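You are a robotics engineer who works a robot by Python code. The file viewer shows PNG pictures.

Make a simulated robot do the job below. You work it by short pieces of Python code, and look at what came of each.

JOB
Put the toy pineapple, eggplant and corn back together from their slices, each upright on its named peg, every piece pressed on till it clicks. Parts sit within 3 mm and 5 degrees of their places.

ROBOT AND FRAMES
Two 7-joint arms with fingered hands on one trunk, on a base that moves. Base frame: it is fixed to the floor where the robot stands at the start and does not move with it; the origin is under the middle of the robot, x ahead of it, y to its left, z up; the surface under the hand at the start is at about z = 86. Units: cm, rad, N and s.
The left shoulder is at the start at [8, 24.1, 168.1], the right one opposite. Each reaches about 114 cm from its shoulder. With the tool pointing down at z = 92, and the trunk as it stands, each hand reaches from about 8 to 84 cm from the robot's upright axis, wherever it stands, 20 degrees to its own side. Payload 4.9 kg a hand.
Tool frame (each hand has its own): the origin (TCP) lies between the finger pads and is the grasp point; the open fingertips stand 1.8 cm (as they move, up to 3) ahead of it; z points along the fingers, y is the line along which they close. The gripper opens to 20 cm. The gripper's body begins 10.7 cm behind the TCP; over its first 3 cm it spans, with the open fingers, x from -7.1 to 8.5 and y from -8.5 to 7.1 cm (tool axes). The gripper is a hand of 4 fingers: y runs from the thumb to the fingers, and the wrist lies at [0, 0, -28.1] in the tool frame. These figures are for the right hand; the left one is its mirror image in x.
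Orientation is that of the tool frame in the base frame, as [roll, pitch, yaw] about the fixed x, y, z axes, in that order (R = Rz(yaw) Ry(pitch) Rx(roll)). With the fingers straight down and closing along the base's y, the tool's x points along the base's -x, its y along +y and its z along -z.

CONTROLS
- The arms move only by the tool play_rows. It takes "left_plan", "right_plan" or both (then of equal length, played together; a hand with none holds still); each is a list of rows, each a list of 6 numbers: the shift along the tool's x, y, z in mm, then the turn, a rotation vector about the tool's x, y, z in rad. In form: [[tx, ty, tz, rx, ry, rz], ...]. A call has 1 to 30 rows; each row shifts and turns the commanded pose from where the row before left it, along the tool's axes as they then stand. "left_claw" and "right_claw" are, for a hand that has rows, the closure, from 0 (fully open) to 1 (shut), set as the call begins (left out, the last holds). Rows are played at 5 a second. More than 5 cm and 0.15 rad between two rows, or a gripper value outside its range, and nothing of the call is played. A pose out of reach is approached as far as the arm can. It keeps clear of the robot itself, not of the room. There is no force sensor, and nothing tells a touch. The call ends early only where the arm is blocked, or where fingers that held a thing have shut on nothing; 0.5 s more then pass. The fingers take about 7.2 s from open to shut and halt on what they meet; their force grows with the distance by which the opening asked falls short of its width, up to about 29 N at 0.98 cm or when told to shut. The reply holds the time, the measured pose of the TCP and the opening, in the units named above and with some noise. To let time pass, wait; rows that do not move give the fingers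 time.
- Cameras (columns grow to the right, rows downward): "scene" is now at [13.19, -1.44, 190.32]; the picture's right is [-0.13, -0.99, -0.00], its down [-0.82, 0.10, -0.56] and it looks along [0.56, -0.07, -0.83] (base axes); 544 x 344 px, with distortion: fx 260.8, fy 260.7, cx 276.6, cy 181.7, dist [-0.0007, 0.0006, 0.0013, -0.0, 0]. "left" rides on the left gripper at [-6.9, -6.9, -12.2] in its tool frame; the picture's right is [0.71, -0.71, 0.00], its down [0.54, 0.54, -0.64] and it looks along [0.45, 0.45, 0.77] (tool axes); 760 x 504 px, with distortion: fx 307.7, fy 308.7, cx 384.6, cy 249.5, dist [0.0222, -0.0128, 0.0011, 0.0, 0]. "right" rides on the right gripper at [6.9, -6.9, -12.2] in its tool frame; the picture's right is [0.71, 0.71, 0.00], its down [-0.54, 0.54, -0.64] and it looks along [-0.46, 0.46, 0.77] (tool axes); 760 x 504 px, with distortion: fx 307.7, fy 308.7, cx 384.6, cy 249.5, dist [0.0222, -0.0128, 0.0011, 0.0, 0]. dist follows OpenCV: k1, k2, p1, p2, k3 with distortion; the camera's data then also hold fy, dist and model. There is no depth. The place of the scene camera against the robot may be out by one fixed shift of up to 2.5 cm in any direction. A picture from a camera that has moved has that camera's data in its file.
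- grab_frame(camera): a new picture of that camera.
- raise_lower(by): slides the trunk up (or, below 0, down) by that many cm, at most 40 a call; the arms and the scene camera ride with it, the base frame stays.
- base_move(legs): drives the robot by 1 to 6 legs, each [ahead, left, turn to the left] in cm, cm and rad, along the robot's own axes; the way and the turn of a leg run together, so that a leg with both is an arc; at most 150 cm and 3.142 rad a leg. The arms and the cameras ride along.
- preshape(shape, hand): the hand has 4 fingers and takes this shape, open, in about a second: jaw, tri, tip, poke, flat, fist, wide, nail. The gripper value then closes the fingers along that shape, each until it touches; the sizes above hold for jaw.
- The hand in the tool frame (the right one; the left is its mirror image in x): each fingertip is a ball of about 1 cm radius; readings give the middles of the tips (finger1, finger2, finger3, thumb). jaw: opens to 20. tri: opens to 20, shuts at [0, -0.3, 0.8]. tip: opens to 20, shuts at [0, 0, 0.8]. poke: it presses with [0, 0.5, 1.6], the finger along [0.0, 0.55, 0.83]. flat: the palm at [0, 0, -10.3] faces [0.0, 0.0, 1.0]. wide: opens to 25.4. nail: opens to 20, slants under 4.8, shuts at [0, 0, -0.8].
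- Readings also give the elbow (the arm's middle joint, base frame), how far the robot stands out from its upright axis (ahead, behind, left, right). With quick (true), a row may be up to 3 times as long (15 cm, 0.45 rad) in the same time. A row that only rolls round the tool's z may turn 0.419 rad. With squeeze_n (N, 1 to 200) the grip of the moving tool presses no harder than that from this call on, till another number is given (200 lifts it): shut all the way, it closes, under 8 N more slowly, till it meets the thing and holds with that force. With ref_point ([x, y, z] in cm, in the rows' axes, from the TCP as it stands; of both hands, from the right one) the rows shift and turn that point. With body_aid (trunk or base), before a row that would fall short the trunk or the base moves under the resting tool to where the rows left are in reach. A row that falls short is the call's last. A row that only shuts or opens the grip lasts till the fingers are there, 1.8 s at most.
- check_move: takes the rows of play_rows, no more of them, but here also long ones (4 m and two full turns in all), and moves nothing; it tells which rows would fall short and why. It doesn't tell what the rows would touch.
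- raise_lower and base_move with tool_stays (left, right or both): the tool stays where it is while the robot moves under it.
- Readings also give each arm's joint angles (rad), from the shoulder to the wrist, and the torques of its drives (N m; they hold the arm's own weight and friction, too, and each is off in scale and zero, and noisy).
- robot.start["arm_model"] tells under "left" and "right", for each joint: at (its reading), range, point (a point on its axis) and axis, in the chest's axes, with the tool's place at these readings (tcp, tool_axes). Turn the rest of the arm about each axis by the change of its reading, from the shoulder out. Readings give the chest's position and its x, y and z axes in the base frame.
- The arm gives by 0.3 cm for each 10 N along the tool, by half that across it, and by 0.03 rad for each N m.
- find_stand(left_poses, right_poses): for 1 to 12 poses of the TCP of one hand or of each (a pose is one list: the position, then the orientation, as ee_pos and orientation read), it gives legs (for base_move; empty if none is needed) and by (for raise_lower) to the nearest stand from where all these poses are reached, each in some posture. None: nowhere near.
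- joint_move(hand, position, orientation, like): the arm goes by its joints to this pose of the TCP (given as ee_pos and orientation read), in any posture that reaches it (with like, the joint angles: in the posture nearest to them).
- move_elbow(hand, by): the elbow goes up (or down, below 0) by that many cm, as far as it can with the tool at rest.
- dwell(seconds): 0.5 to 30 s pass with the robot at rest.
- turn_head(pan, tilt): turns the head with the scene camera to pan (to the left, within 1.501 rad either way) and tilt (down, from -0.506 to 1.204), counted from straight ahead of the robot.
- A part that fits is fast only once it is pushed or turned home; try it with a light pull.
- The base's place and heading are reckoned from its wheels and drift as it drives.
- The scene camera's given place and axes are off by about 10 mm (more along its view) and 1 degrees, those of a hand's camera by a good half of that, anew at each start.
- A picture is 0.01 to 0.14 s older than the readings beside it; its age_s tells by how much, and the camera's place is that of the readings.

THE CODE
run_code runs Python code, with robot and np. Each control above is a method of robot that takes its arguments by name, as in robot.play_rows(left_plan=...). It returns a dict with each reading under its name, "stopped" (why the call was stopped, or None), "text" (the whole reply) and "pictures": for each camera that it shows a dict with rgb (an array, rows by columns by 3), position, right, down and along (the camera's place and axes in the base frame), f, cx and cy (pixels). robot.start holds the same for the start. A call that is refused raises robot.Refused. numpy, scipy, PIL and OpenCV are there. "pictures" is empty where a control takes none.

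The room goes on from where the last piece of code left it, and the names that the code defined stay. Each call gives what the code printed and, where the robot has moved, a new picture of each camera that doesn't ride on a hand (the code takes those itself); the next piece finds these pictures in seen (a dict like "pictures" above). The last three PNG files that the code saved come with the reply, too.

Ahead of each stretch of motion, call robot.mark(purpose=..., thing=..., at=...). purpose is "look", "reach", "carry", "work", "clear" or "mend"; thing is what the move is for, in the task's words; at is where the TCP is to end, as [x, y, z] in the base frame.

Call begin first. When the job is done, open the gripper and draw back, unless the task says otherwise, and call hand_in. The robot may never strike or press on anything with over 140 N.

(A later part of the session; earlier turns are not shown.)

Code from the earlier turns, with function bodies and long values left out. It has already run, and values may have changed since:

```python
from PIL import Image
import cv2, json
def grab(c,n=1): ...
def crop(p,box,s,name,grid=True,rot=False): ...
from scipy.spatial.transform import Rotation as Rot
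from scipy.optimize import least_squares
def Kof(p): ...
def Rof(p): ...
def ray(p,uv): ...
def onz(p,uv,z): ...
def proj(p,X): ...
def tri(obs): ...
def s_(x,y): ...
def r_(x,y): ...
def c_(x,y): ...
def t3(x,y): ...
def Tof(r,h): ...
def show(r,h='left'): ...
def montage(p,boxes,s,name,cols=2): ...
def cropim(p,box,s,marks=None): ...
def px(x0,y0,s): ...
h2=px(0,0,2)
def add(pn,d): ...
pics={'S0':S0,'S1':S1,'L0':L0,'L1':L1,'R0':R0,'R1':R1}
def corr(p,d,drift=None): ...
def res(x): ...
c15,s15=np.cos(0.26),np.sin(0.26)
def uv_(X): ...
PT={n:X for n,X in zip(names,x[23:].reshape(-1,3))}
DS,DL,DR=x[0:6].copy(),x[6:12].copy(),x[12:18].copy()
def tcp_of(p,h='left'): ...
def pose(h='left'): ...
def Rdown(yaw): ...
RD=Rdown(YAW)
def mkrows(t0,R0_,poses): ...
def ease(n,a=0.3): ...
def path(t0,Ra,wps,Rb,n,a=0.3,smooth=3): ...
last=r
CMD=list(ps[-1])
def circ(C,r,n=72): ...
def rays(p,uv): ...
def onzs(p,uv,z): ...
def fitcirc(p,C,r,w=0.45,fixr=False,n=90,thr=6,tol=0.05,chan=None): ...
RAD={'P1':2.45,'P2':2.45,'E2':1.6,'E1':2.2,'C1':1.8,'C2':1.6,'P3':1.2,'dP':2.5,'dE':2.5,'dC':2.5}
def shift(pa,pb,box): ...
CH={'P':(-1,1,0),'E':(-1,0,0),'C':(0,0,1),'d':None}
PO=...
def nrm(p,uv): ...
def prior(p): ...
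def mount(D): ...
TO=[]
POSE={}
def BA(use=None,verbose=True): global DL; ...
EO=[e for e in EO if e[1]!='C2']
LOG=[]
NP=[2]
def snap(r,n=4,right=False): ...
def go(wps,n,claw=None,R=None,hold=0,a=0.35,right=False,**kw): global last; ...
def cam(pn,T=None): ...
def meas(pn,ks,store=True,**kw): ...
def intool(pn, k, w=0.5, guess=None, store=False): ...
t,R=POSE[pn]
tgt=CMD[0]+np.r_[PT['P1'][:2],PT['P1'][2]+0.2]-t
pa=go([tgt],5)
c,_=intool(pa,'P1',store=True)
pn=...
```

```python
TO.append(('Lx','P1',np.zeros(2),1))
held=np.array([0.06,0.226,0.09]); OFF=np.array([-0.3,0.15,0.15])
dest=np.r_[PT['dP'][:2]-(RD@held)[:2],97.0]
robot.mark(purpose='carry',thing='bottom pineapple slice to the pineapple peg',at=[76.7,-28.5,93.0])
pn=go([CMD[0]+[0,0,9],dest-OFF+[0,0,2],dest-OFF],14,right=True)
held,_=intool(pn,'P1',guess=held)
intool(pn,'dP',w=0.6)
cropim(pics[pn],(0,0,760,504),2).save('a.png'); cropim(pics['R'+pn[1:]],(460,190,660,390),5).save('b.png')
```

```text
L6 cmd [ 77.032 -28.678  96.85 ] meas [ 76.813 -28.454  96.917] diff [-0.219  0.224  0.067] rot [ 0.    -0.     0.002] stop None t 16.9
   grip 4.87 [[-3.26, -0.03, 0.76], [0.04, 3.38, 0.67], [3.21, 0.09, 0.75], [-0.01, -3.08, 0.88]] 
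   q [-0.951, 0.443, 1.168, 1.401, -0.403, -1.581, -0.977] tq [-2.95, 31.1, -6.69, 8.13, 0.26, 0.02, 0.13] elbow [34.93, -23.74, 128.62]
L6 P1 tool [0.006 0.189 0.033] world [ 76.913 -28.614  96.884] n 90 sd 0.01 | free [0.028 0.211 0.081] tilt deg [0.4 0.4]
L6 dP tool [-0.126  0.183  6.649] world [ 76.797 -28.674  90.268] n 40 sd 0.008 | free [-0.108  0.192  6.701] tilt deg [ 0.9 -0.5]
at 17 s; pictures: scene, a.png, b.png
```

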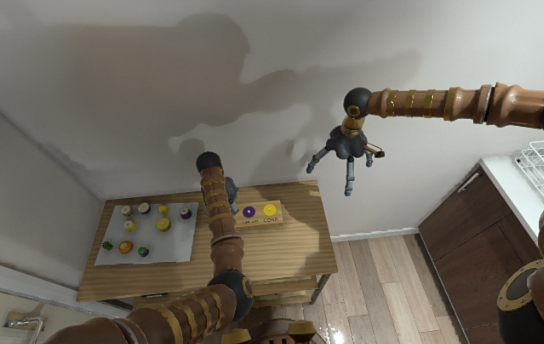

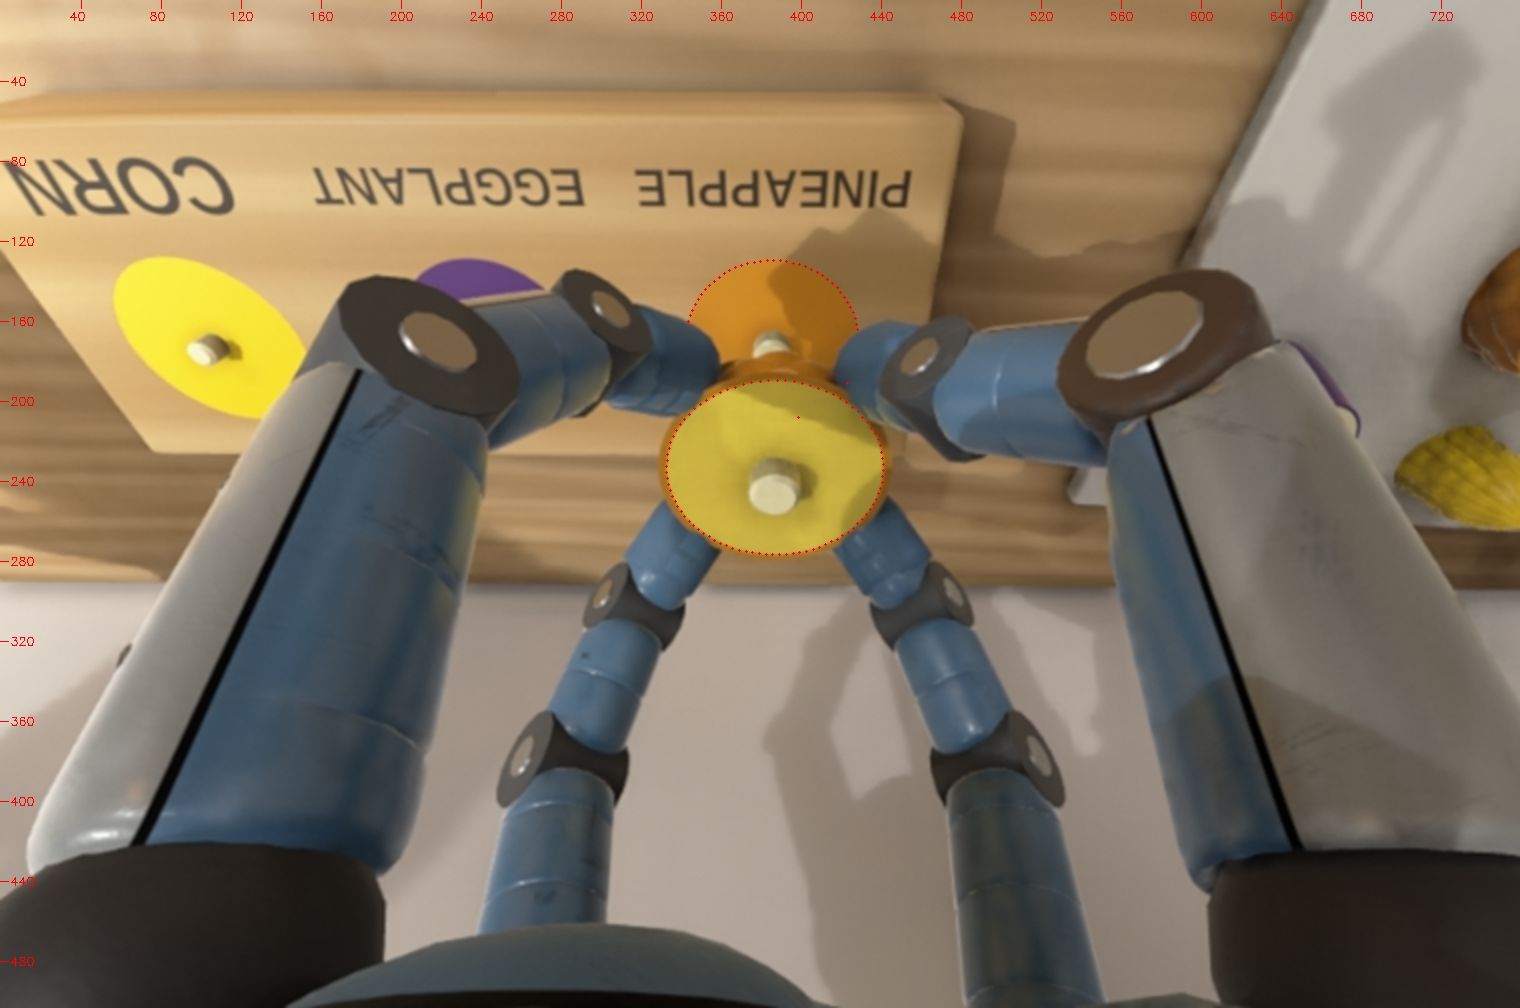

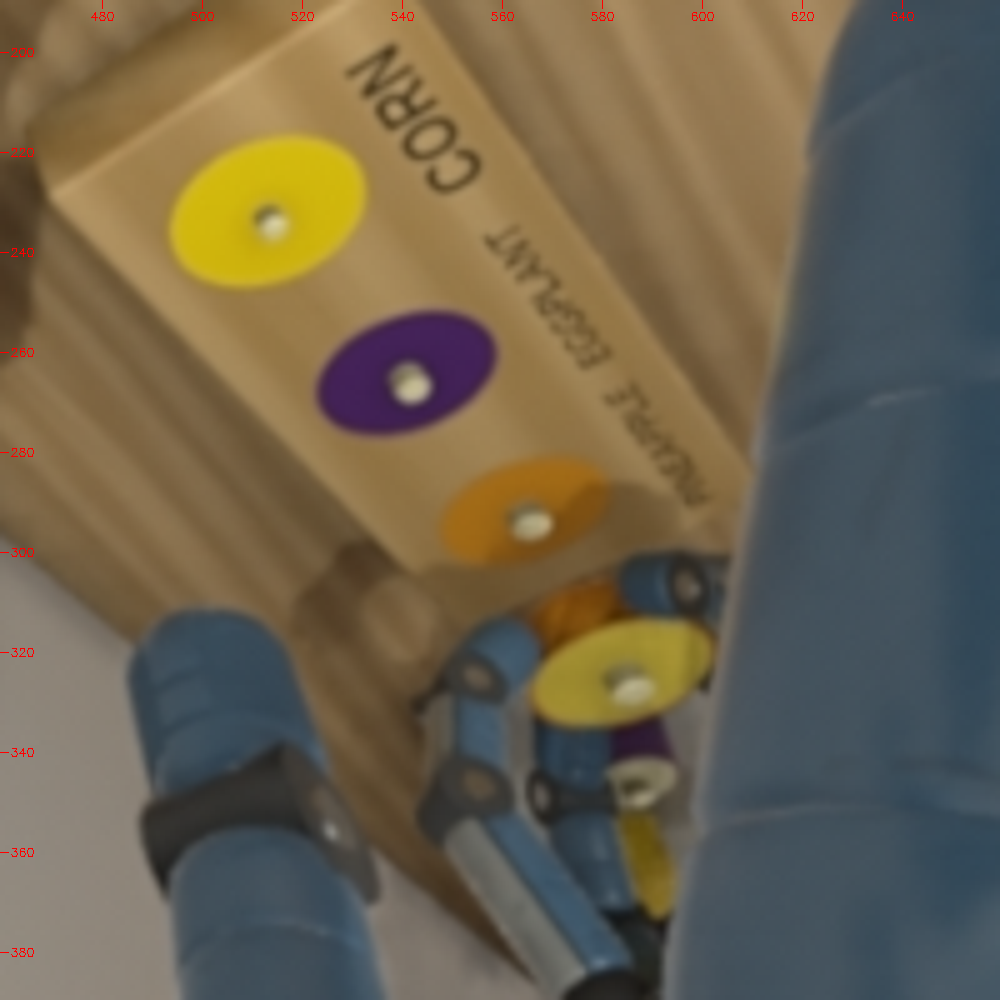

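```python
meas(pn,['dP','dC']); BA()
held,hw=intool(pn,'P1',guess=held); c,cw=intool(pn,'dP')
H={'P1':PT['P1'][2]-PT['m1'][2]}
print('piece',hw,'disc',cw,PT['dP'],H)
d=np.r_[(cw[:2]+PT['dP'][:2])/2,PT['dP'][2]+H['P1']+1.2]-hw
print(d)
robot.mark(purpose='work',thing='press the bottom pineapple slice onto its peg',at=[76.7,-28.5,92.9])
pn=go([CMD[0]+d],4)
held,hw=intool(pn,'P1',guess=held); c,cw=intool(pn,'dP')
meas(pn,['dP','dC'],fixr=True)
cropim(pics[pn],(0,60,560,330),3).save('a.png')
```

```text
L6 dP [ 76.799 -28.675  90.262] d [-0.098  0.018  0.   ] 2.778 40 0.008
L6 dC [ 72.112 -45.883  90.262] d [-0.086  0.123  0.   ] 2.777 72 0.009
cost 32.10963201332771 607 DL [-0.119  0.273  0.887 -0.002 -0.008  0.   ] sd [0.035 0.079 0.099 0.002 0.002 0.002] [ 1.031 -0.007]
  L1 [ 78.212 -27.133 113.18 ] [ 0.005  0.002 -0.043 -0.     0.    -0.001]
  L2 [ 73.777  -4.096 112.669] [-0.014 -0.015  0.025 -0.001  0.001  0.001]
  L3 [73.712 -4.372 93.589] [-0.015  0.047 -0.009  0.    -0.001 -0.   ]
  L4 [74.01  -4.483 89.489] [-0.002 -0.033 -0.022  0.    -0.     0.   ]
  L6 [ 76.84  -28.45   96.972] [ 0.027  0.004  0.055 -0.     0.     0.   ]
  C1 [95.641 12.403 90.072] 1.788
  E1 [93.837  5.062 90.038] 2.34
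  E2 [ 85.41  -11.381  90.269] 1.729
  P1 [74.    -4.397 89.227] 2.617
  P2 [83.351 -1.661 89.268] 2.605
  P3 [79.282 14.538 89.278] 1.307
  dC [ 72.164 -45.989  90.226] 2.791
  dE [ 74.517 -37.339  90.227] 2.786
  dP [ 76.875 -28.683  90.227] 2.789
  m1 [ 89.592 -17.767  86.636] 0
  m2 [64.224 -8.811 86.637] 0
  m3 [102.214  18.235  86.637] 0
  m4 [76.711 27.08  86.637] 0
L6 P1 tool [0.016 0.198 0.039] world [ 76.953 -28.613  96.933] n 90 sd 0.01 | free [0.038 0.22  0.088] tilt deg [0.5 0.4]
L6 dP tool [-0.095  0.212  6.724] world [ 76.865 -28.683  90.248] n 40 sd 0.008 | free [-0.078  0.223  6.774] tilt deg [ 0.9 -0.4]
piece [ 76.953 -28.613  96.933] disc [ 76.865 -28.683  90.248] [ 76.875 -28.683  90.227] {'P1': np.float64(2.5910671702752666)}
[-0.083 -0.07  -2.915]
L7 cmd [ 76.949 -28.748  93.935] meas [ 76.596 -28.47   94.126] diff [-0.353  0.278  0.191] rot [0.    0.001 0.001] stop None t 18.1
   grip 4.87 [[-3.26, -0.03, 0.76], [0.04, 3.38, 0.67], [3.21, 0.09, 0.75], [-0.01, -3.08, 0.88]] 
   q [-0.941, 0.447, 1.183, 1.332, -0.408, -1.511, -0.976] tq [-3.38, 29.94, -7.17, 7.23, 0.03, -0.09, 0.2] elbow [35.12, -23.52, 128.41]
L7 P1 tool [0.033 0.198 0.052] world [ 76.723 -28.624  94.075] n 90 sd 0.009 | free [0.054 0.217 0.094] tilt deg [0.4 0.5]
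L7 dP tool [0.12  0.348 4.   ] world [ 76.87  -28.711  90.125] n 30 sd 0.01 | free [0.127 0.353 4.016] tilt deg [ 0.6 -0.3]
L7 dP [ 76.86  -28.691  90.227] d [-0.015 -0.008  0.   ] 2.789 29 0.033
L7 dC [ 72.09  -46.032  90.226] d [-0.073 -0.043  0.   ] 2.791 77 0.008
at 18 s; pictures: scene, a.png
```

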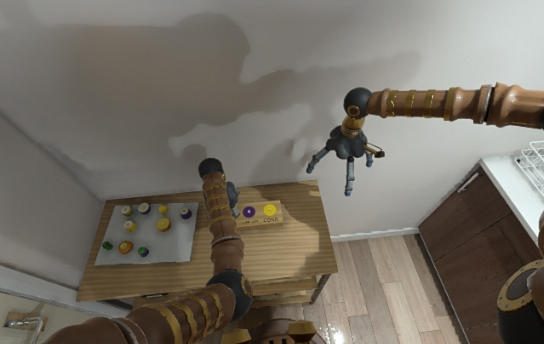

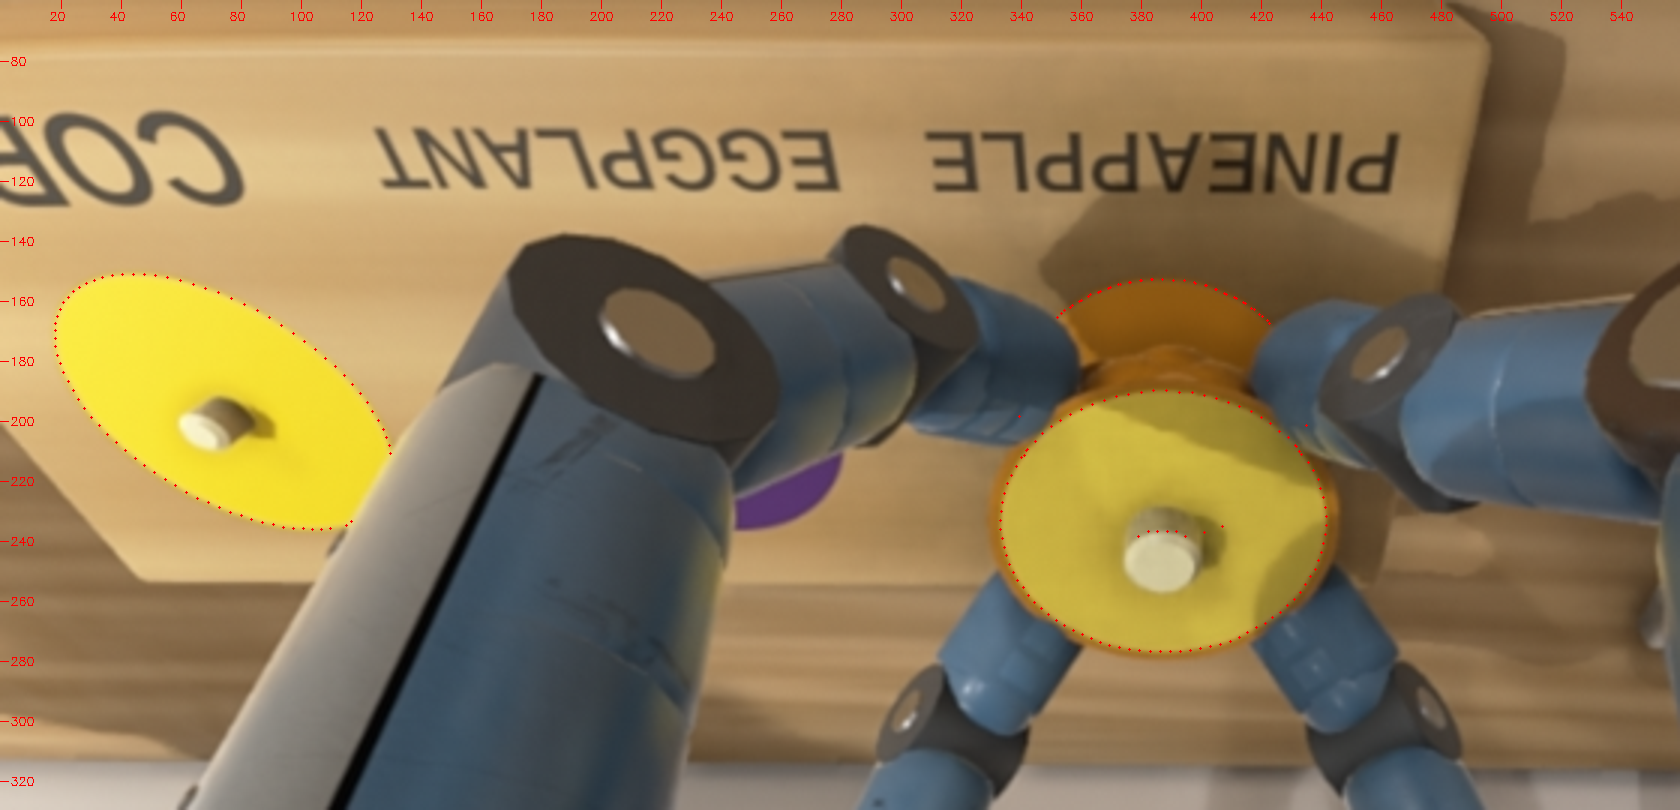

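```python
EO=[e for e in EO if not(e[0]=='L7' and e[1]=='dP')]
EU=np.array([c15,-s15,0]); EV=np.array([s15,c15,0]); ZB=PT['dP'][2]
def rect(p,O,nu,nv,s):
    U,V=np.meshgrid(np.arange(nu)*s,np.arange(nv)*s,indexing='ij')
    X=O+U[...,None]*EU+V[...,None]*EV; uv=proj(p,X.reshape(-1,3)).reshape(nu,nv,2).astype(np.float32)
    return cv2.remap(p['rgb'].astype(np.float32),uv[...,0],uv[...,1],cv2.INTER_CUBIC)
BO=PT['dE']-7.5*EU-14*EV; BS=0.04; BN=(300,700)
def feat(im):
    g=np.log(np.maximum(im.mean(2),0)+5); return g-cv2.GaussianBlur(g,(0,0),6)
TB=rect(cam('L6'),BO,*BN,BS); TF=feat(TB)
cand=[(i,j) for i in (55,75) for j in range(45,670,22)]
cand=[c for c in cand if TF[c[0]-18:c[0]+18,c[1]-18:c[1]+18].std()>0.12]
def loc(pn,verbose=True):
    t0,Ra=prior(pics[pn]); T=(t0,Ra); mt,mR=mount(DL)
    for it in range(2):
        p=cam(pn,T); F=feat(rect(p,BO,*BN,BS)); Xs=[];Us=[]
        for i,j in cand:
            m=cv2.matchTemplate(F[i-30:i+30,j-30:j+30],TF[i-18:i+18,j-18:j+18],cv2.TM_CCOEFF_NORMED); a,b=np.unravel_index(m.argmax(),m.shape)
            if m.max()<0.85 or min(a,b)==0 or max(a,b)==24: continue
            sub=lambda l,c,r:0.5*(l-r)/(l-2*c+r)
            di=a-12+sub(*m[a-1:a+2,b]); dj=b-12+sub(*m[a,b-1:b+2])
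            Xs.append(BO+BS*(i*EU+j*EV)); Us.append(proj(p,BO+BS*((i+di)*EU+(j+dj)*EV))[0])
        if len(Xs)<3: print('loc: too few'); return T
        Xs=np.array(Xs); n=nrm(p,Us)
        def f(x):
            R=cv2.Rodrigues(x[3:])[0]@Ra; c=(Xs-(t0+x[:3]+R@mt))@(R@mR)
            return np.r_[((c[:,:2]/c[:,2:]-n[:,:2])*308/0.15).ravel(),x[:3]/0.07,x[3:]/0.001]
        z=least_squares(f,np.zeros(6),loss='soft_l1',x_scale=[1,1,1,.01,.01,.01]); T=(t0+z.x[:3],cv2.Rodrigues(z.x[3:])[0]@Ra)
    POSE[pn]=T; cm=[l for l in LOG if l[0]==pn][0][1]
    if verbose: print('loc',pn,T[0],'minus cmd',T[0]-cm,'dx',z.x[:3],(z.x[3:]*1000).round(1),'n',len(Xs),'rms px',round(z.fun[:-6].std()*0.15,3))
    return T
loc('L7'); held,hw=intool('L7','P1',guess=held); print('err',hw-PT['dP'])
a=np.clip(TB,0,255).astype(np.uint8).copy()
for i,j in cand: cv2.circle(a,(j,i),2,(255,0,0),-1)
Image.fromarray(a).resize((1400,600)).save('a.png')
```

```text
loc L7 [ 76.657 -28.448  94.081] minus cmd [-0.292  0.301  0.146] dx [ 0.061  0.022 -0.045] [-1.4  0.1  0.5] n 43 rms px 0.057
L7 P1 tool [0.032 0.198 0.05 ] world [ 76.784 -28.603  94.031] n 90 sd 0.01 | free [0.054 0.217 0.094] tilt deg [0.4 0.5]
err [-0.091  0.08   3.804]
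at 18 s; pictures: a.png
```

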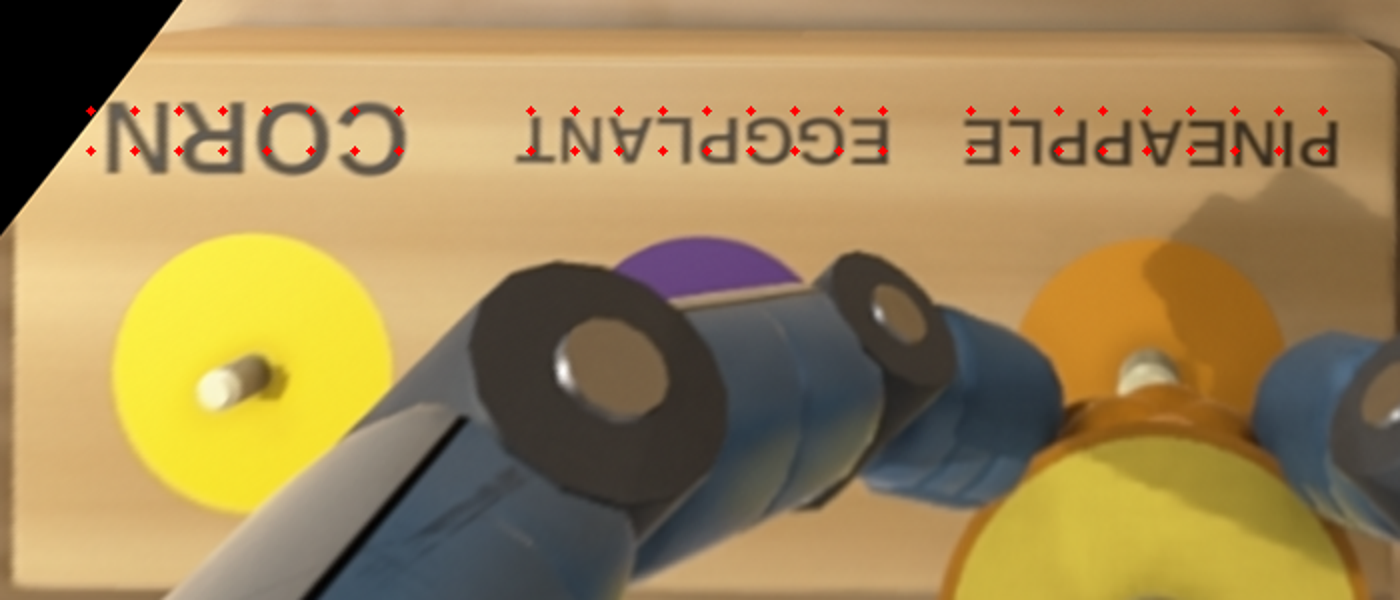

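```python
def state(pn,k,seat):
    global held
    loc(pn); held,hw=intool(pn,k,guess=held); e=hw-seat; print('   >>> err to seat',e); return e
seat=PT['dP']+[0,0,H['P1']]
e=hw-seat
pn=go([CMD[0]-[e[0],e[1],0.3],CMD[0]-e-[0,0,0.05]],4)
e=state(pn,'P1',seat)
```

```text
L8 cmd [ 77.039 -28.829  92.672] meas [ 76.883 -28.566  92.728] diff [-0.156  0.263  0.056] rot [0.    0.    0.002] stop None t 19.2
   grip 4.87 [[-3.26, -0.03, 0.76], [0.04, 3.38, 0.67], [3.21, 0.09, 0.75], [-0.01, -3.08, 0.88]] 
   q [-0.918, 0.45, 1.175, 1.286, -0.412, -1.477, -0.97] tq [-3.54, 31.9, -6.91, 7.26, 0.25, -0.06, 0.16] elbow [35.82, -23.72, 128.83]
loc L8 [ 76.794 -28.568  92.769] minus cmd [-0.245  0.261  0.097] dx [-0.089 -0.002  0.041] [-0.4  0.2  0. ] n 39 rms px 0.035
L8 P1 tool [0.033 0.196 0.049] world [ 76.921 -28.72   92.72 ] n 90 sd 0.009 | free [0.053 0.214 0.091] tilt deg [0.3 0.4]
   >>> err to seat [ 0.047 -0.038 -0.098]
at 19 s; pictures: scene
```

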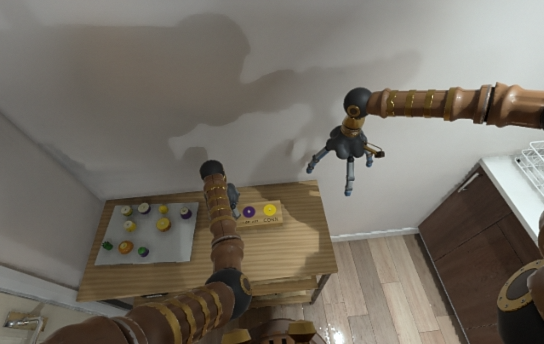

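```python
AM=robot.start['arm_model']['left']
def jac(q):
    R=np.eye(3); t=np.zeros(3); ax=[];pt_=[]
    for i in range(7):
        a=R@np.array(AM['axis'][i]); p=R@np.array(AM['point'][i])+t; ax.append(a); pt_.append(p)
        Ri=Rot.from_rotvec(a*(q[i]-AM['at'][i])).as_matrix(); R=Ri@R; t=Ri@(t-p)+p
    tc=R@np.array(AM['tcp'])+t
    return np.array([np.cross(a,tc-p)/100 for a,p in zip(ax,pt_)])
def force(pa,pb):
    a,b=pics[pa]['r'],pics[pb]['r']; J=jac(b['left_joint angles']); dt=np.array(b['left_joint torques'])-a['left_joint torques']
    w=1/np.array([1,1,.6,.6,.25,.25,.2]); F=-np.linalg.lstsq(J*w[:,None],dt*w,rcond=None)[0]; print('   force on hand (chest axes)',F.round(1)); return F
pfree=pn
pn=go([CMD[0]+[-0.03,0.025,-0.6]],3)
e=state(pn,'P1',seat); force(pfree,pn)
cropim(pics[pn],(200,90,560,330),4).save('a.png')
```

```text
L9 cmd [ 77.009 -28.804  92.072] meas [ 76.751 -28.563  92.613] diff [-0.258  0.241  0.54 ] rot [-0.001 -0.     0.002] stop None t 20.0
   grip 4.87 [[-3.26, -0.03, 0.76], [0.04, 3.38, 0.67], [3.21, 0.09, 0.75], [0.11, -3.02, 0.75]] 
   q [-0.911, 0.452, 1.171, 1.278, -0.412, -1.47, -0.97] tq [-2.22, 26.41, -4.52, 4.73, 0.11, 0.33, 0.16] elbow [35.8, -23.63, 128.35]
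loc L9 [ 76.801 -28.53   92.541] minus cmd [-0.208  0.273  0.469] dx [ 0.05   0.032 -0.072] [-0.1 -0.1  0.3] n 39 rms px 0.041
L9 P1 tool [0.054 0.23  0.058] world [ 76.963 -28.702  92.483] n 90 sd 0.007 | free [0.055 0.229 0.057] tilt deg [-0.1  0. ]
   >>> err to seat [ 0.089 -0.02  -0.335]
   force on hand (chest axes) [-1.3 -1.7 10.1]
at 20 s; pictures: scene, a.png
```

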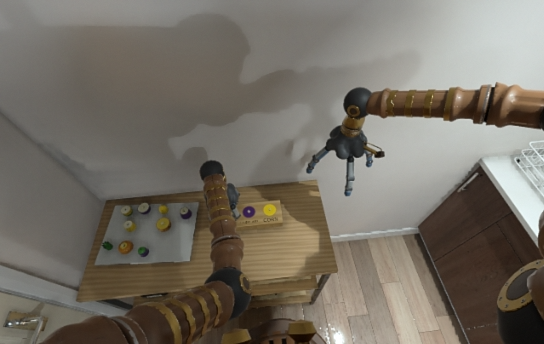

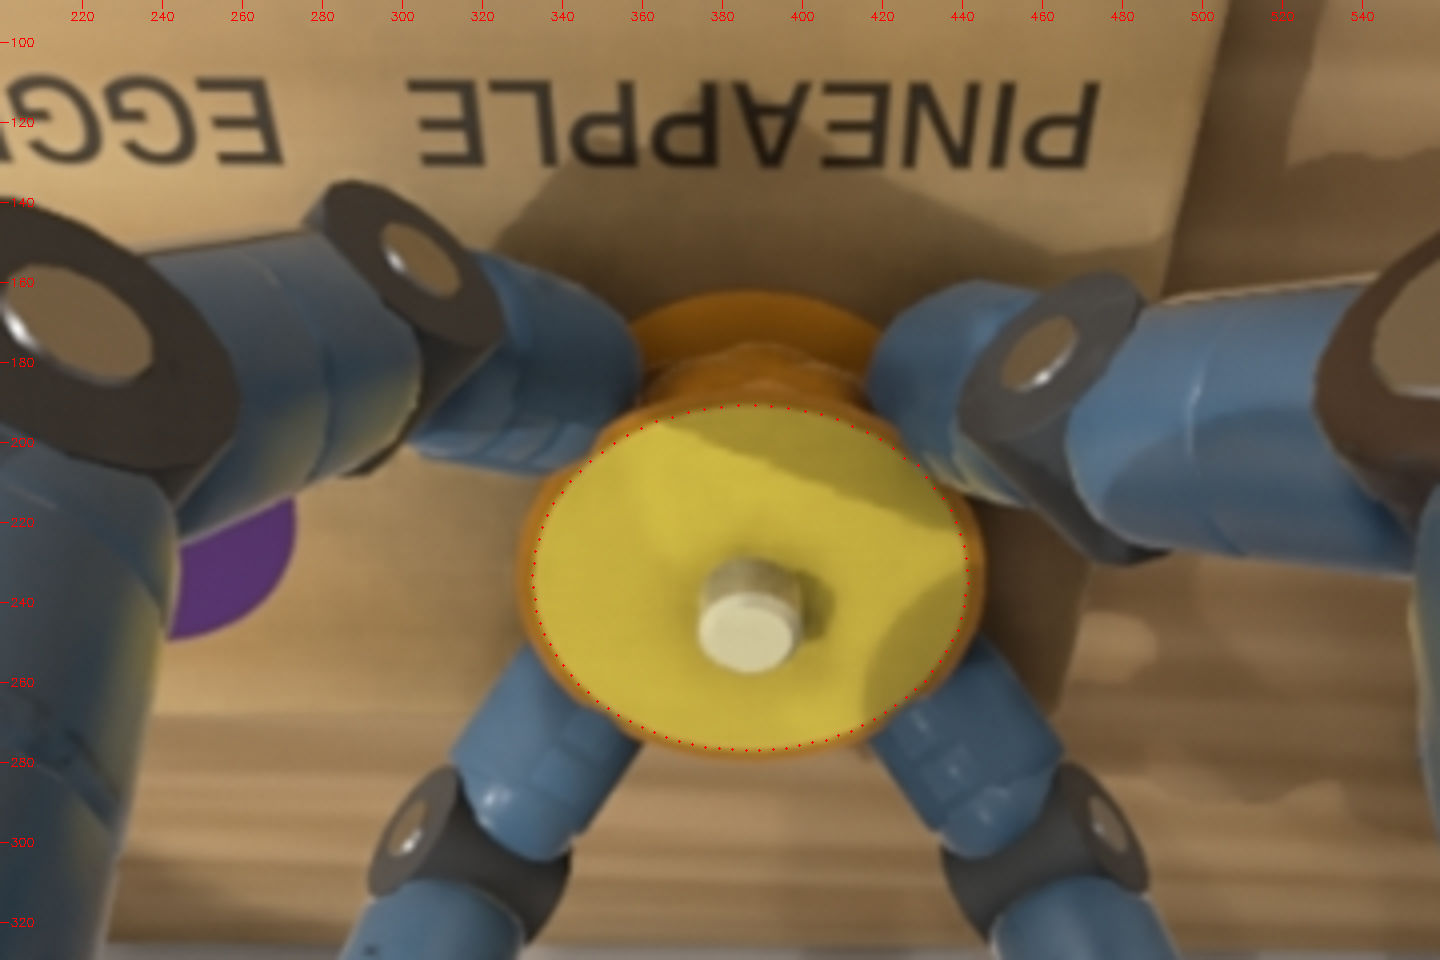

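```python
pn=go([CMD[0]+[0,0,-0.45]],2)
e=state(pn,'P1',seat); force(pfree,pn)
zt=POSE[pn][0][2]-0.11
robot.mark(purpose='work',thing='light pull on the bottom pineapple slice',at=[76.8,-28.5,92.7])
pn=go([np.r_[CMD[0][:2],zt+0.28]],3)
e=state(pn,'P1',seat); force(pfree,pn)
```

```text
L10 cmd [ 77.009 -28.804  91.622] meas [ 76.755 -28.563  92.566] diff [-0.254  0.24   0.944] rot [-0.001 -0.001  0.003] stop None t 20.8
   grip 4.92 [[-3.26, -0.03, 0.76], [0.04, 3.38, 0.67], [3.28, -0.04, 0.6], [0.11, -3.02, 0.75]] 
   q [-0.908, 0.454, 1.168, 1.271, -0.414, -1.466, -0.97] tq [-2.49, 22.41, -3.53, 2.69, 0.42, 0.72, 0.14] elbow [35.88, -23.79, 128.69]
loc L10 [ 76.803 -28.532  92.488] minus cmd [-0.206  0.271  0.865] dx [ 0.048  0.031 -0.078] [-0.2  0.  -0.6] n 39 rms px 0.045
L10 P1 tool [0.056 0.232 0.01 ] world [ 76.968 -28.705  92.478] n 90 sd 0.007 | free [0.057 0.231 0.01 ] tilt deg [-0.1  0. ]
   >>> err to seat [ 0.094 -0.022 -0.34 ]
   force on hand (chest axes) [-2.7 -1.5 18.1]
L11 cmd [ 77.009 -28.804  92.658] meas [ 76.76  -28.519  92.647] diff [-0.25   0.285 -0.011] rot [-0.001  0.001  0.003] stop None t 21.6
   grip 4.88 [[-3.26, -0.03, 0.76], [0.04, 3.38, 0.67], [3.29, 0.04, 0.71], [0.11, -3.02, 0.75]] 
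   q [-0.915, 0.449, 1.168, 1.283, -0.408, -1.475, -0.97] tq [-1.84, 31.61, -6.34, 8.29, -0.2, -0.2, 0.21] elbow [35.74, -23.37, 128.22]
loc L11 [ 76.806 -28.524  92.56 ] minus cmd [-0.204  0.28  -0.097] dx [ 0.046 -0.005 -0.087] [-0.6  0.1 -1.7] n 39 rms px 0.043
L11 P1 tool [0.042 0.229 0.06 ] world [ 76.957 -28.701  92.501] n 90 sd 0.007 | free [0.044 0.229 0.061] tilt deg [-0.   0.1]
   >>> err to seat [ 0.082 -0.018 -0.318]
   force on hand (chest axes) [ 0.7 -1.9 -2.2]
at 22 s; pictures: scene
```

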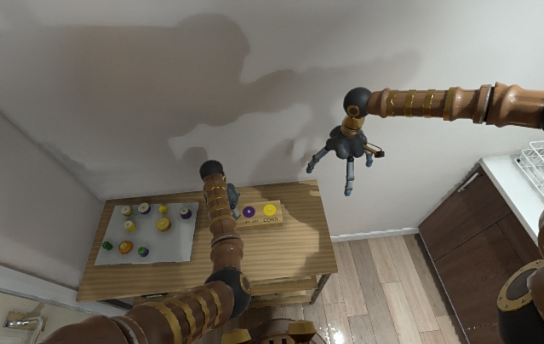

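```python
pn=go([CMD[0]+[0,0,0.15]],1)
e=state(pn,'P1',seat); force(pfree,pn)
```

```text
L12 cmd [ 77.009 -28.804  92.808] meas [ 76.781 -28.524  92.708] diff [-0.229  0.28  -0.1  ] rot [ 0.    -0.     0.003] stop None t 22.1
   grip 4.88 [[-3.26, -0.03, 0.76], [0.04, 3.38, 0.67], [3.29, 0.04, 0.71], [0.11, -3.02, 0.75]] 
   q [-0.916, 0.447, 1.168, 1.288, -0.408, -1.478, -0.969] tq [-2.7, 32.66, -7.72, 9.13, -0.09, 0.14, 0.22] elbow [35.74, -23.37, 128.22]
loc L12 [ 76.79  -28.516  92.584] minus cmd [-0.22   0.287 -0.224] dx [ 0.009  0.007 -0.123] [-4.   0.2 -1.8] n 39 rms px 0.04
L12 P1 tool [0.05  0.24  0.076] world [ 76.953 -28.7    92.509] n 90 sd 0.007 | free [0.054 0.242 0.083] tilt deg [ 0. -0.]
   >>> err to seat [ 0.079 -0.017 -0.309]
   force on hand (chest axes) [-0.5 -1.2 -4. ]
at 22 s; pictures: scene
```

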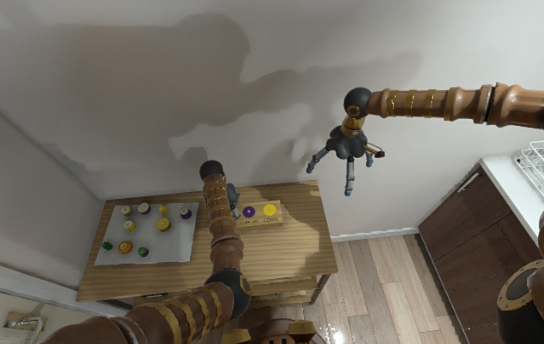

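```python
TOP={'P':np.array([76.96,-28.70,92.495])}; ZM=86.97
robot.mark(purpose='clear',thing='bottom pineapple slice',at=[76.8,-28.5,97])
pn=go([CMD[0]+[0,0,-0.3]],1,claw=0.65,hold=3)
e=state(pn,'P1',seat)
assert last['left_grip_width']>6.5
OFFM=np.array([-0.32,0.23,0.14])
k='P2'
robot.mark(purpose='reach',thing='middle pineapple slice',at=[83.35,-1.66,89.3])
dest=np.r_[PT[k][:2],94.0]-OFFM
pn=go([CMD[0]+[0,0,7],dest+[0,0,4],dest],13)
meas(pn,['P2','E1','E2','P3','C1']); BA(); c,cw=intool(pn,k)
cropim(pics[pn],(0,0,760,504),2).save('a.png')
```

```text
L13 cmd [ 77.009 -28.804  92.508] meas [ 76.778 -28.529  92.645] diff [-0.232  0.274  0.137] rot [ 0.    -0.001  0.003] stop None t 23.3
   grip 6.98 [[-4.49, -0.09, 0.85], [0.02, 4.56, 0.75], [4.42, 0.01, 0.77], [0.08, -4.38, 0.83]] 
   q [-0.916, 0.445, 1.168, 1.288, -0.407, -1.475, -0.967] tq [-2.97, 30.33, -6.9, 7.1, 0.22, -0.04, 0.23] elbow [35.7, -23.44, 128.72]
loc L13 [ 76.779 -28.527  92.645] minus cmd [-0.231  0.277  0.138] dx [0.001 0.003 0.001] [-0.7  0.1 -1.4] n 29 rms px 0.063
L13 P1 tool [0.078 0.249 0.166] world [ 76.971 -28.703  92.48 ] n 90 sd 0.004 | free [0.077 0.248 0.164] tilt deg [-0.1 -0. ]
   >>> err to seat [ 0.096 -0.02  -0.339]
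L14 cmd [83.671 -1.891 93.86 ] meas [83.556 -1.507 94.141] diff [-0.115  0.384  0.281] rot [ 0.    -0.001  0.004] stop None t 26.5
   grip 7.01 [[-4.49, -0.09, 0.85], [0.02, 4.56, 0.75], [4.42, 0.01, 0.77], [0.03, -4.5, 0.83]] 
   q [-0.37, 0.499, 1.127, 1.246, -0.445, -1.482, -1.459] tq [-3.82, 33.15, -7.04, 6.9, 0.2, 0.03, 0.16] elbow [45.02, -16.23, 129.99]
L14 P2 [83.449 -1.642 89.268] d [0.098 0.019 0.   ] 2.626 90 0.006
L14 E1 [94.055  5.134 90.038] d [0.218 0.072 0.   ] 2.377 73 0.012
L14 E2 [ 85.55  -11.427  90.269] d [ 0.14  -0.046  0.   ] 1.736 90 0.007
L14 P3 [79.325 14.661 89.278] d [0.043 0.123 0.   ] 1.307 54 0.009
L14 C1 [96.365 12.482 90.072] d [0.724 0.078 0.   ] 1.961 13 0.012
  res L2 C1 -1.78 0.39
  res L14 C1 0.14 1.35
cost 79.99147615731363 758 DL [-0.106  0.258  0.893 -0.002 -0.009  0.   ] sd [0.034 0.078 0.097 0.002 0.002 0.002] [1.033 0.001]
  L1 [ 78.211 -27.149 113.214] [ 0.004 -0.014 -0.009 -0.     0.    -0.001]
  L14 [83.522 -1.529 94.076] [-0.034 -0.022 -0.065 -0.     0.003 -0.   ]
  L2 [ 73.763  -4.083 112.659] [-0.029 -0.003  0.016 -0.001 -0.001 -0.   ]
  L3 [73.718 -4.366 93.611] [-0.01   0.053  0.013  0.    -0.001  0.   ]
  L4 [74.024 -4.48  89.504] [ 0.012 -0.029 -0.007  0.    -0.    -0.   ]
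  L6 [ 76.823 -28.45   96.981] [ 0.011  0.004  0.064 -0.     0.     0.   ]
  L7 [ 76.645 -28.452  94.11 ] [ 0.049  0.019 -0.016  0.     0.     0.   ]
  C1 [94.861 11.913 91.044] 2.02
  E1 [93.863  5.071 90.053] 2.349
  E2 [ 85.429 -11.383  90.28 ] 1.728
  P1 [74.011 -4.389 89.232] 2.618
  P2 [83.359 -1.654 89.279] 2.609
  P3 [79.24  14.447 89.431] 1.285
  dC [ 72.138 -46.022  90.195] 2.797
  dE [ 74.503 -37.355  90.195] 2.792
  dP [ 76.87  -28.685  90.195] 2.794
  m1 [ 89.603 -17.781  86.65 ] 0
  m2 [64.234 -8.796 86.651] 0
  m3 [102.272  18.201  86.651] 0
  m4 [76.764 27.042 86.651] 0
L14 P2 tool [-0.203  0.021  4.788] world [83.349 -1.649 89.288] n 90 sd 0.007 | free [-0.21   0.014  4.764] tilt deg [-0.2 -0.1]
at 26 s; pictures: scene, a.png
```

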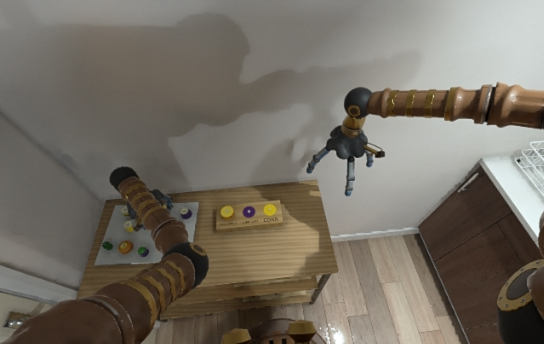

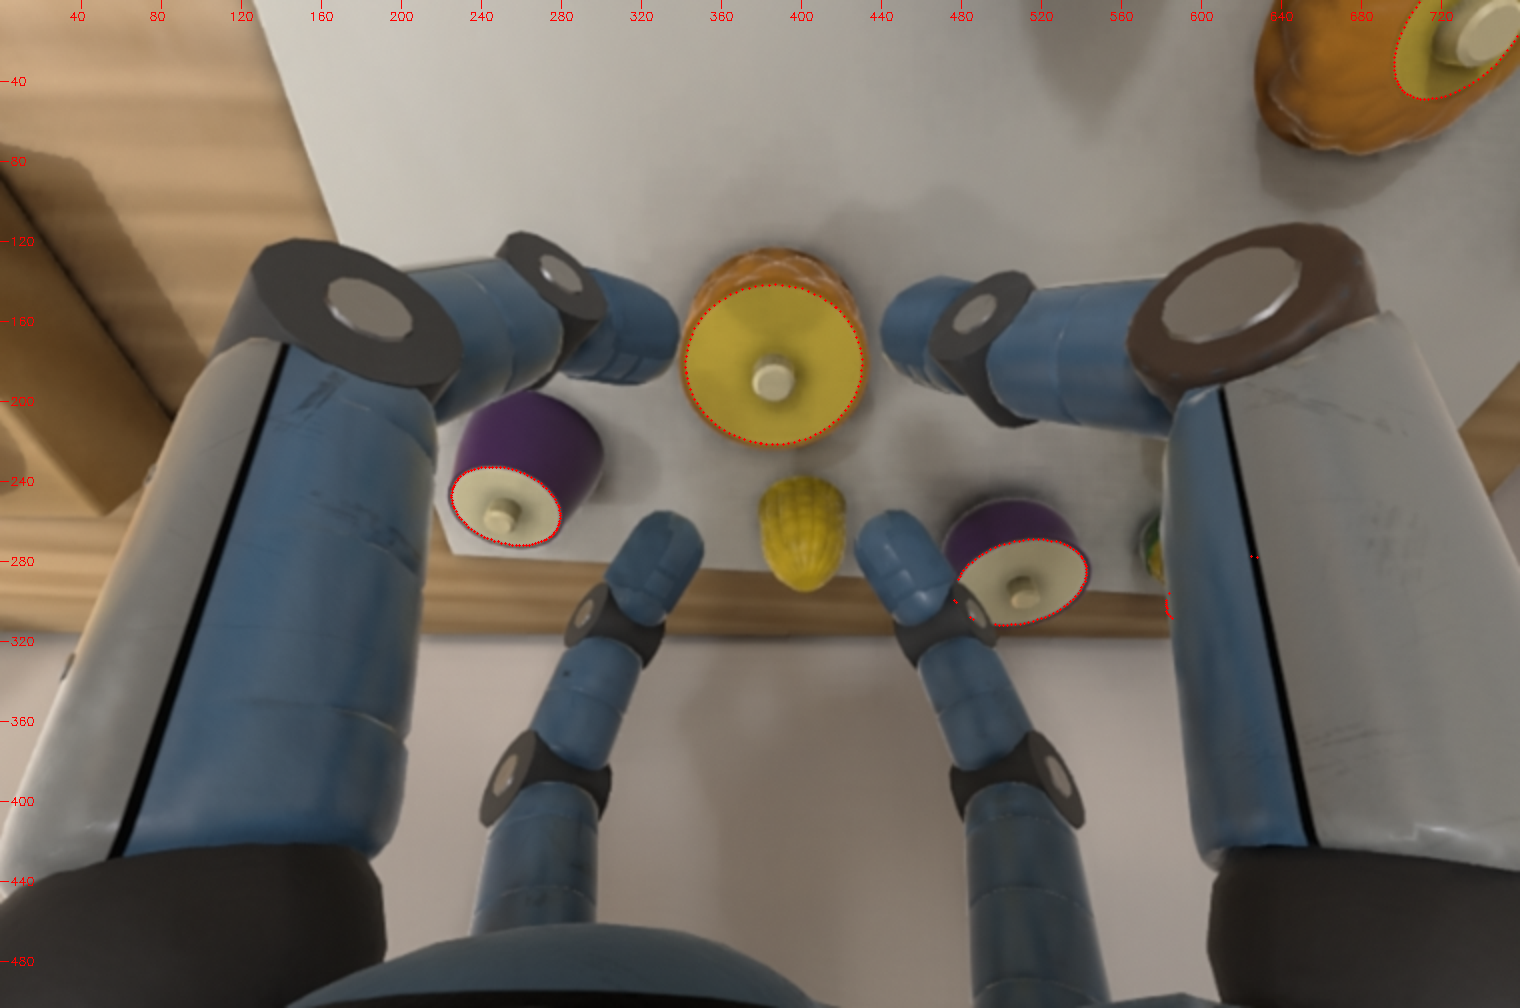

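```python
EO=[e for e in EO if not(e[0]=='L14' and e[1]=='C1')]; PT['C1']=np.array([95.64,12.4,90.07]); RAD['C1']=1.79
def rebuild():
    global BO,TB,TF
    BO=PT['dE']-7.5*EU-14*EV; TB=rect(cam('L6'),BO,*BN,BS); TF=feat(TB)
BA(verbose=False); rebuild(); print(DL,PT['dP'],PT['P3'],RAD)
loc('L13'); TOP['P']=intool('L13','P1',guess=[0.07,0.24,0.16])[1]
def grasp(pn,k,dz,cw=None,n=5):
    global held
    t,R=POSE.get(pn) or prior(pics[pn])
    if cw is None: cw=intool(pn,k)[1]
    pa=go([CMD[0]+np.r_[(cw-t)[:2],-1.0],CMD[0]+np.r_[cw[:2],PT[k][2]+dz]-t],n)
    c,_=intool(pa,k,store=True); pb=pa
    if np.hypot(*c[:2])<0.3 and abs(c[2]-dz)<0.25:
        pb=go([],0,claw=1.0,hold=1); held,_=intool(pb,k,guess=c)
    else: print('NOT CLOSED')
    montage(None,[(pics[pa],(270,120,510,330)),(pics[pb],(270,120,510,330))],3,'a.png')
    return pb
pn=grasp(pn,'P2',-0.1)
```

```text
[-0.108  0.275  0.892 -0.001 -0.009  0.   ] [ 76.867 -28.682  90.236] [79.291 14.541 89.293] {'P1': np.float64(2.616120463597188), 'P2': np.float64(2.605786872552582), 'E2': np.float64(1.7262481662269151), 'E1': np.float64(2.3454802913102184), 'C1': np.float64(1.7890200849942997), 'C2': 1.68, 'P3': np.float64(1.2963789265141097), 'dP': np.float64(2.7902578140420613), 'dE': np.float64(2.7873897165705306), 'dC': np.float64(2.7924132646145474)}
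loc L13 [ 76.768 -28.527  92.661] minus cmd [-0.241  0.277  0.153] dx [-0.01   0.002  0.016] [-0.7  0.2 -1.5] n 29 rms px 0.065
L13 P1 tool [0.079 0.248 0.168] world [ 76.961 -28.702  92.493] n 90 sd 0.004 | free [0.077 0.246 0.165] tilt deg [-0.1 -0. ]
L14 P2 tool [-0.209  0.016  4.758] world [83.348 -1.657 89.291] n 90 sd 0.007 | free [-0.216  0.009  4.737] tilt deg [-0.2 -0.2]
L15 cmd [83.496 -2.009 88.999] meas [83.409 -1.702 89.066] diff [-0.087  0.307  0.067] rot [-0.001  0.     0.004] stop None t 27.8
   grip 7.01 [[-4.49, -0.09, 0.85], [0.02, 4.56, 0.75], [4.42, 0.01, 0.77], [0.03, -4.5, 0.83]] 
   q [-0.309, 0.499, 1.105, 1.098, -0.447, -1.358, -1.436] tq [-3.02, 34.33, -6.9, 6.47, 0.26, 0.04, 0.16] elbow [45.72, -15.2, 129.4]
L15 P2 tool [ 0.015 -0.006 -0.147] world [83.418 -1.689 89.212] n 90 sd 0.005 | free [ 0.012 -0.01  -0.154] tilt deg [-0.1 -0. ]
L16 cmd [83.496 -2.009 88.999] meas [83.414 -1.713 89.075] diff [-0.082  0.296  0.076] rot [-0.002 -0.002  0.002] stop None t 29.5
   grip 5.12 [[-3.38, -0.02, 0.66], [-0.03, 3.61, 0.65], [3.33, 0.15, 0.66], [0.01, -3.18, 0.72]] 
   q [-0.309, 0.497, 1.105, 1.1, -0.447, -1.358, -1.436] tq [-3.0, 34.04, -6.28, 6.68, 0.24, -0.06, 0.13] elbow [45.72, -15.2, 129.4]
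L16 P2 tool [ 0.091  0.231 -0.303] world [83.608 -1.866 89.378] n 90 sd 0.007 | free [ 0.082  0.227 -0.315] tilt deg [ 0.1 -0.5]
at 29 s; pictures: scene, a.png
```

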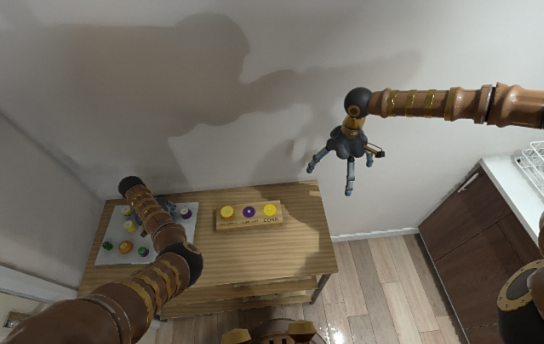

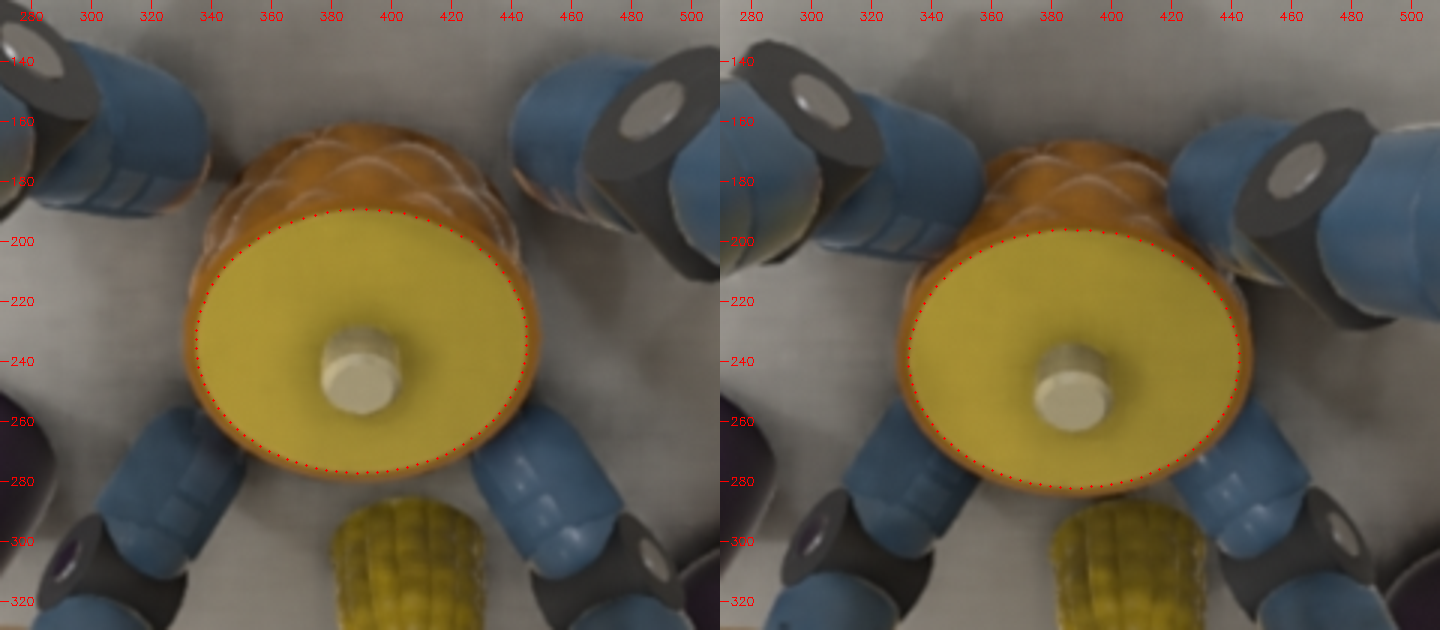

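```python
OFFB=np.array([-0.24,0.27,0.12])
def carry(k,seat,name,n=15,up=9,hov=1.6):
    dest=seat+[0,0,hov]-RD@held
    robot.mark(purpose='carry',thing=name,at=[float(v) for v in (seat-RD@held).round(1)])
    z=max(CMD[0][2]+up,dest[2]+3)
    return go([np.r_[CMD[0][:2],z],np.r_[(dest-OFFB)[:2],max(z,dest[2]+4)],dest-OFFB],n,right=True)
k='P2'; H[k]=PT[k][2]-ZM; seat=TOP['P']+[0,0,H[k]]
pn=carry(k,seat,'middle pineapple slice onto the bottom slice')
e=state(pn,k,seat)
montage(None,[(pics[pn],(270,90,510,330)),(pics['R'+pn[1:]],(440,180,680,420))],3,'a.png')
```

```text
L17 cmd [ 77.006 -28.818  95.988] meas [ 76.744 -28.421  96.138] diff [-0.262  0.397  0.15 ] rot [-0.    -0.001  0.003] stop None t 33.0
   grip 5.13 [[-3.32, -0.02, 0.65], [0.14, 3.46, 0.67], [3.36, 0.04, 0.73], [0.01, -3.18, 0.72]] 
   q [-0.951, 0.445, 1.176, 1.384, -0.407, -1.56, -0.979] tq [-3.06, 29.06, -6.4, 7.12, 0.37, -0.14, 0.17] elbow [34.92, -23.67, 128.67]
loc L17 [ 76.716 -28.441  96.105] minus cmd [-0.291  0.376  0.117] dx [-0.028 -0.021 -0.033] [-0.5  0.1 -1.8] n 47 rms px 0.033
L17 P2 tool [ 0.073  0.196 -0.171] world [ 76.877 -28.574  96.277] n 90 sd 0.009 | free [ 0.093  0.218 -0.127] tilt deg [0.4 0.2]
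   >>> err to seat [-0.084  0.128  1.466]
at 33 s; pictures: scene, a.png
```

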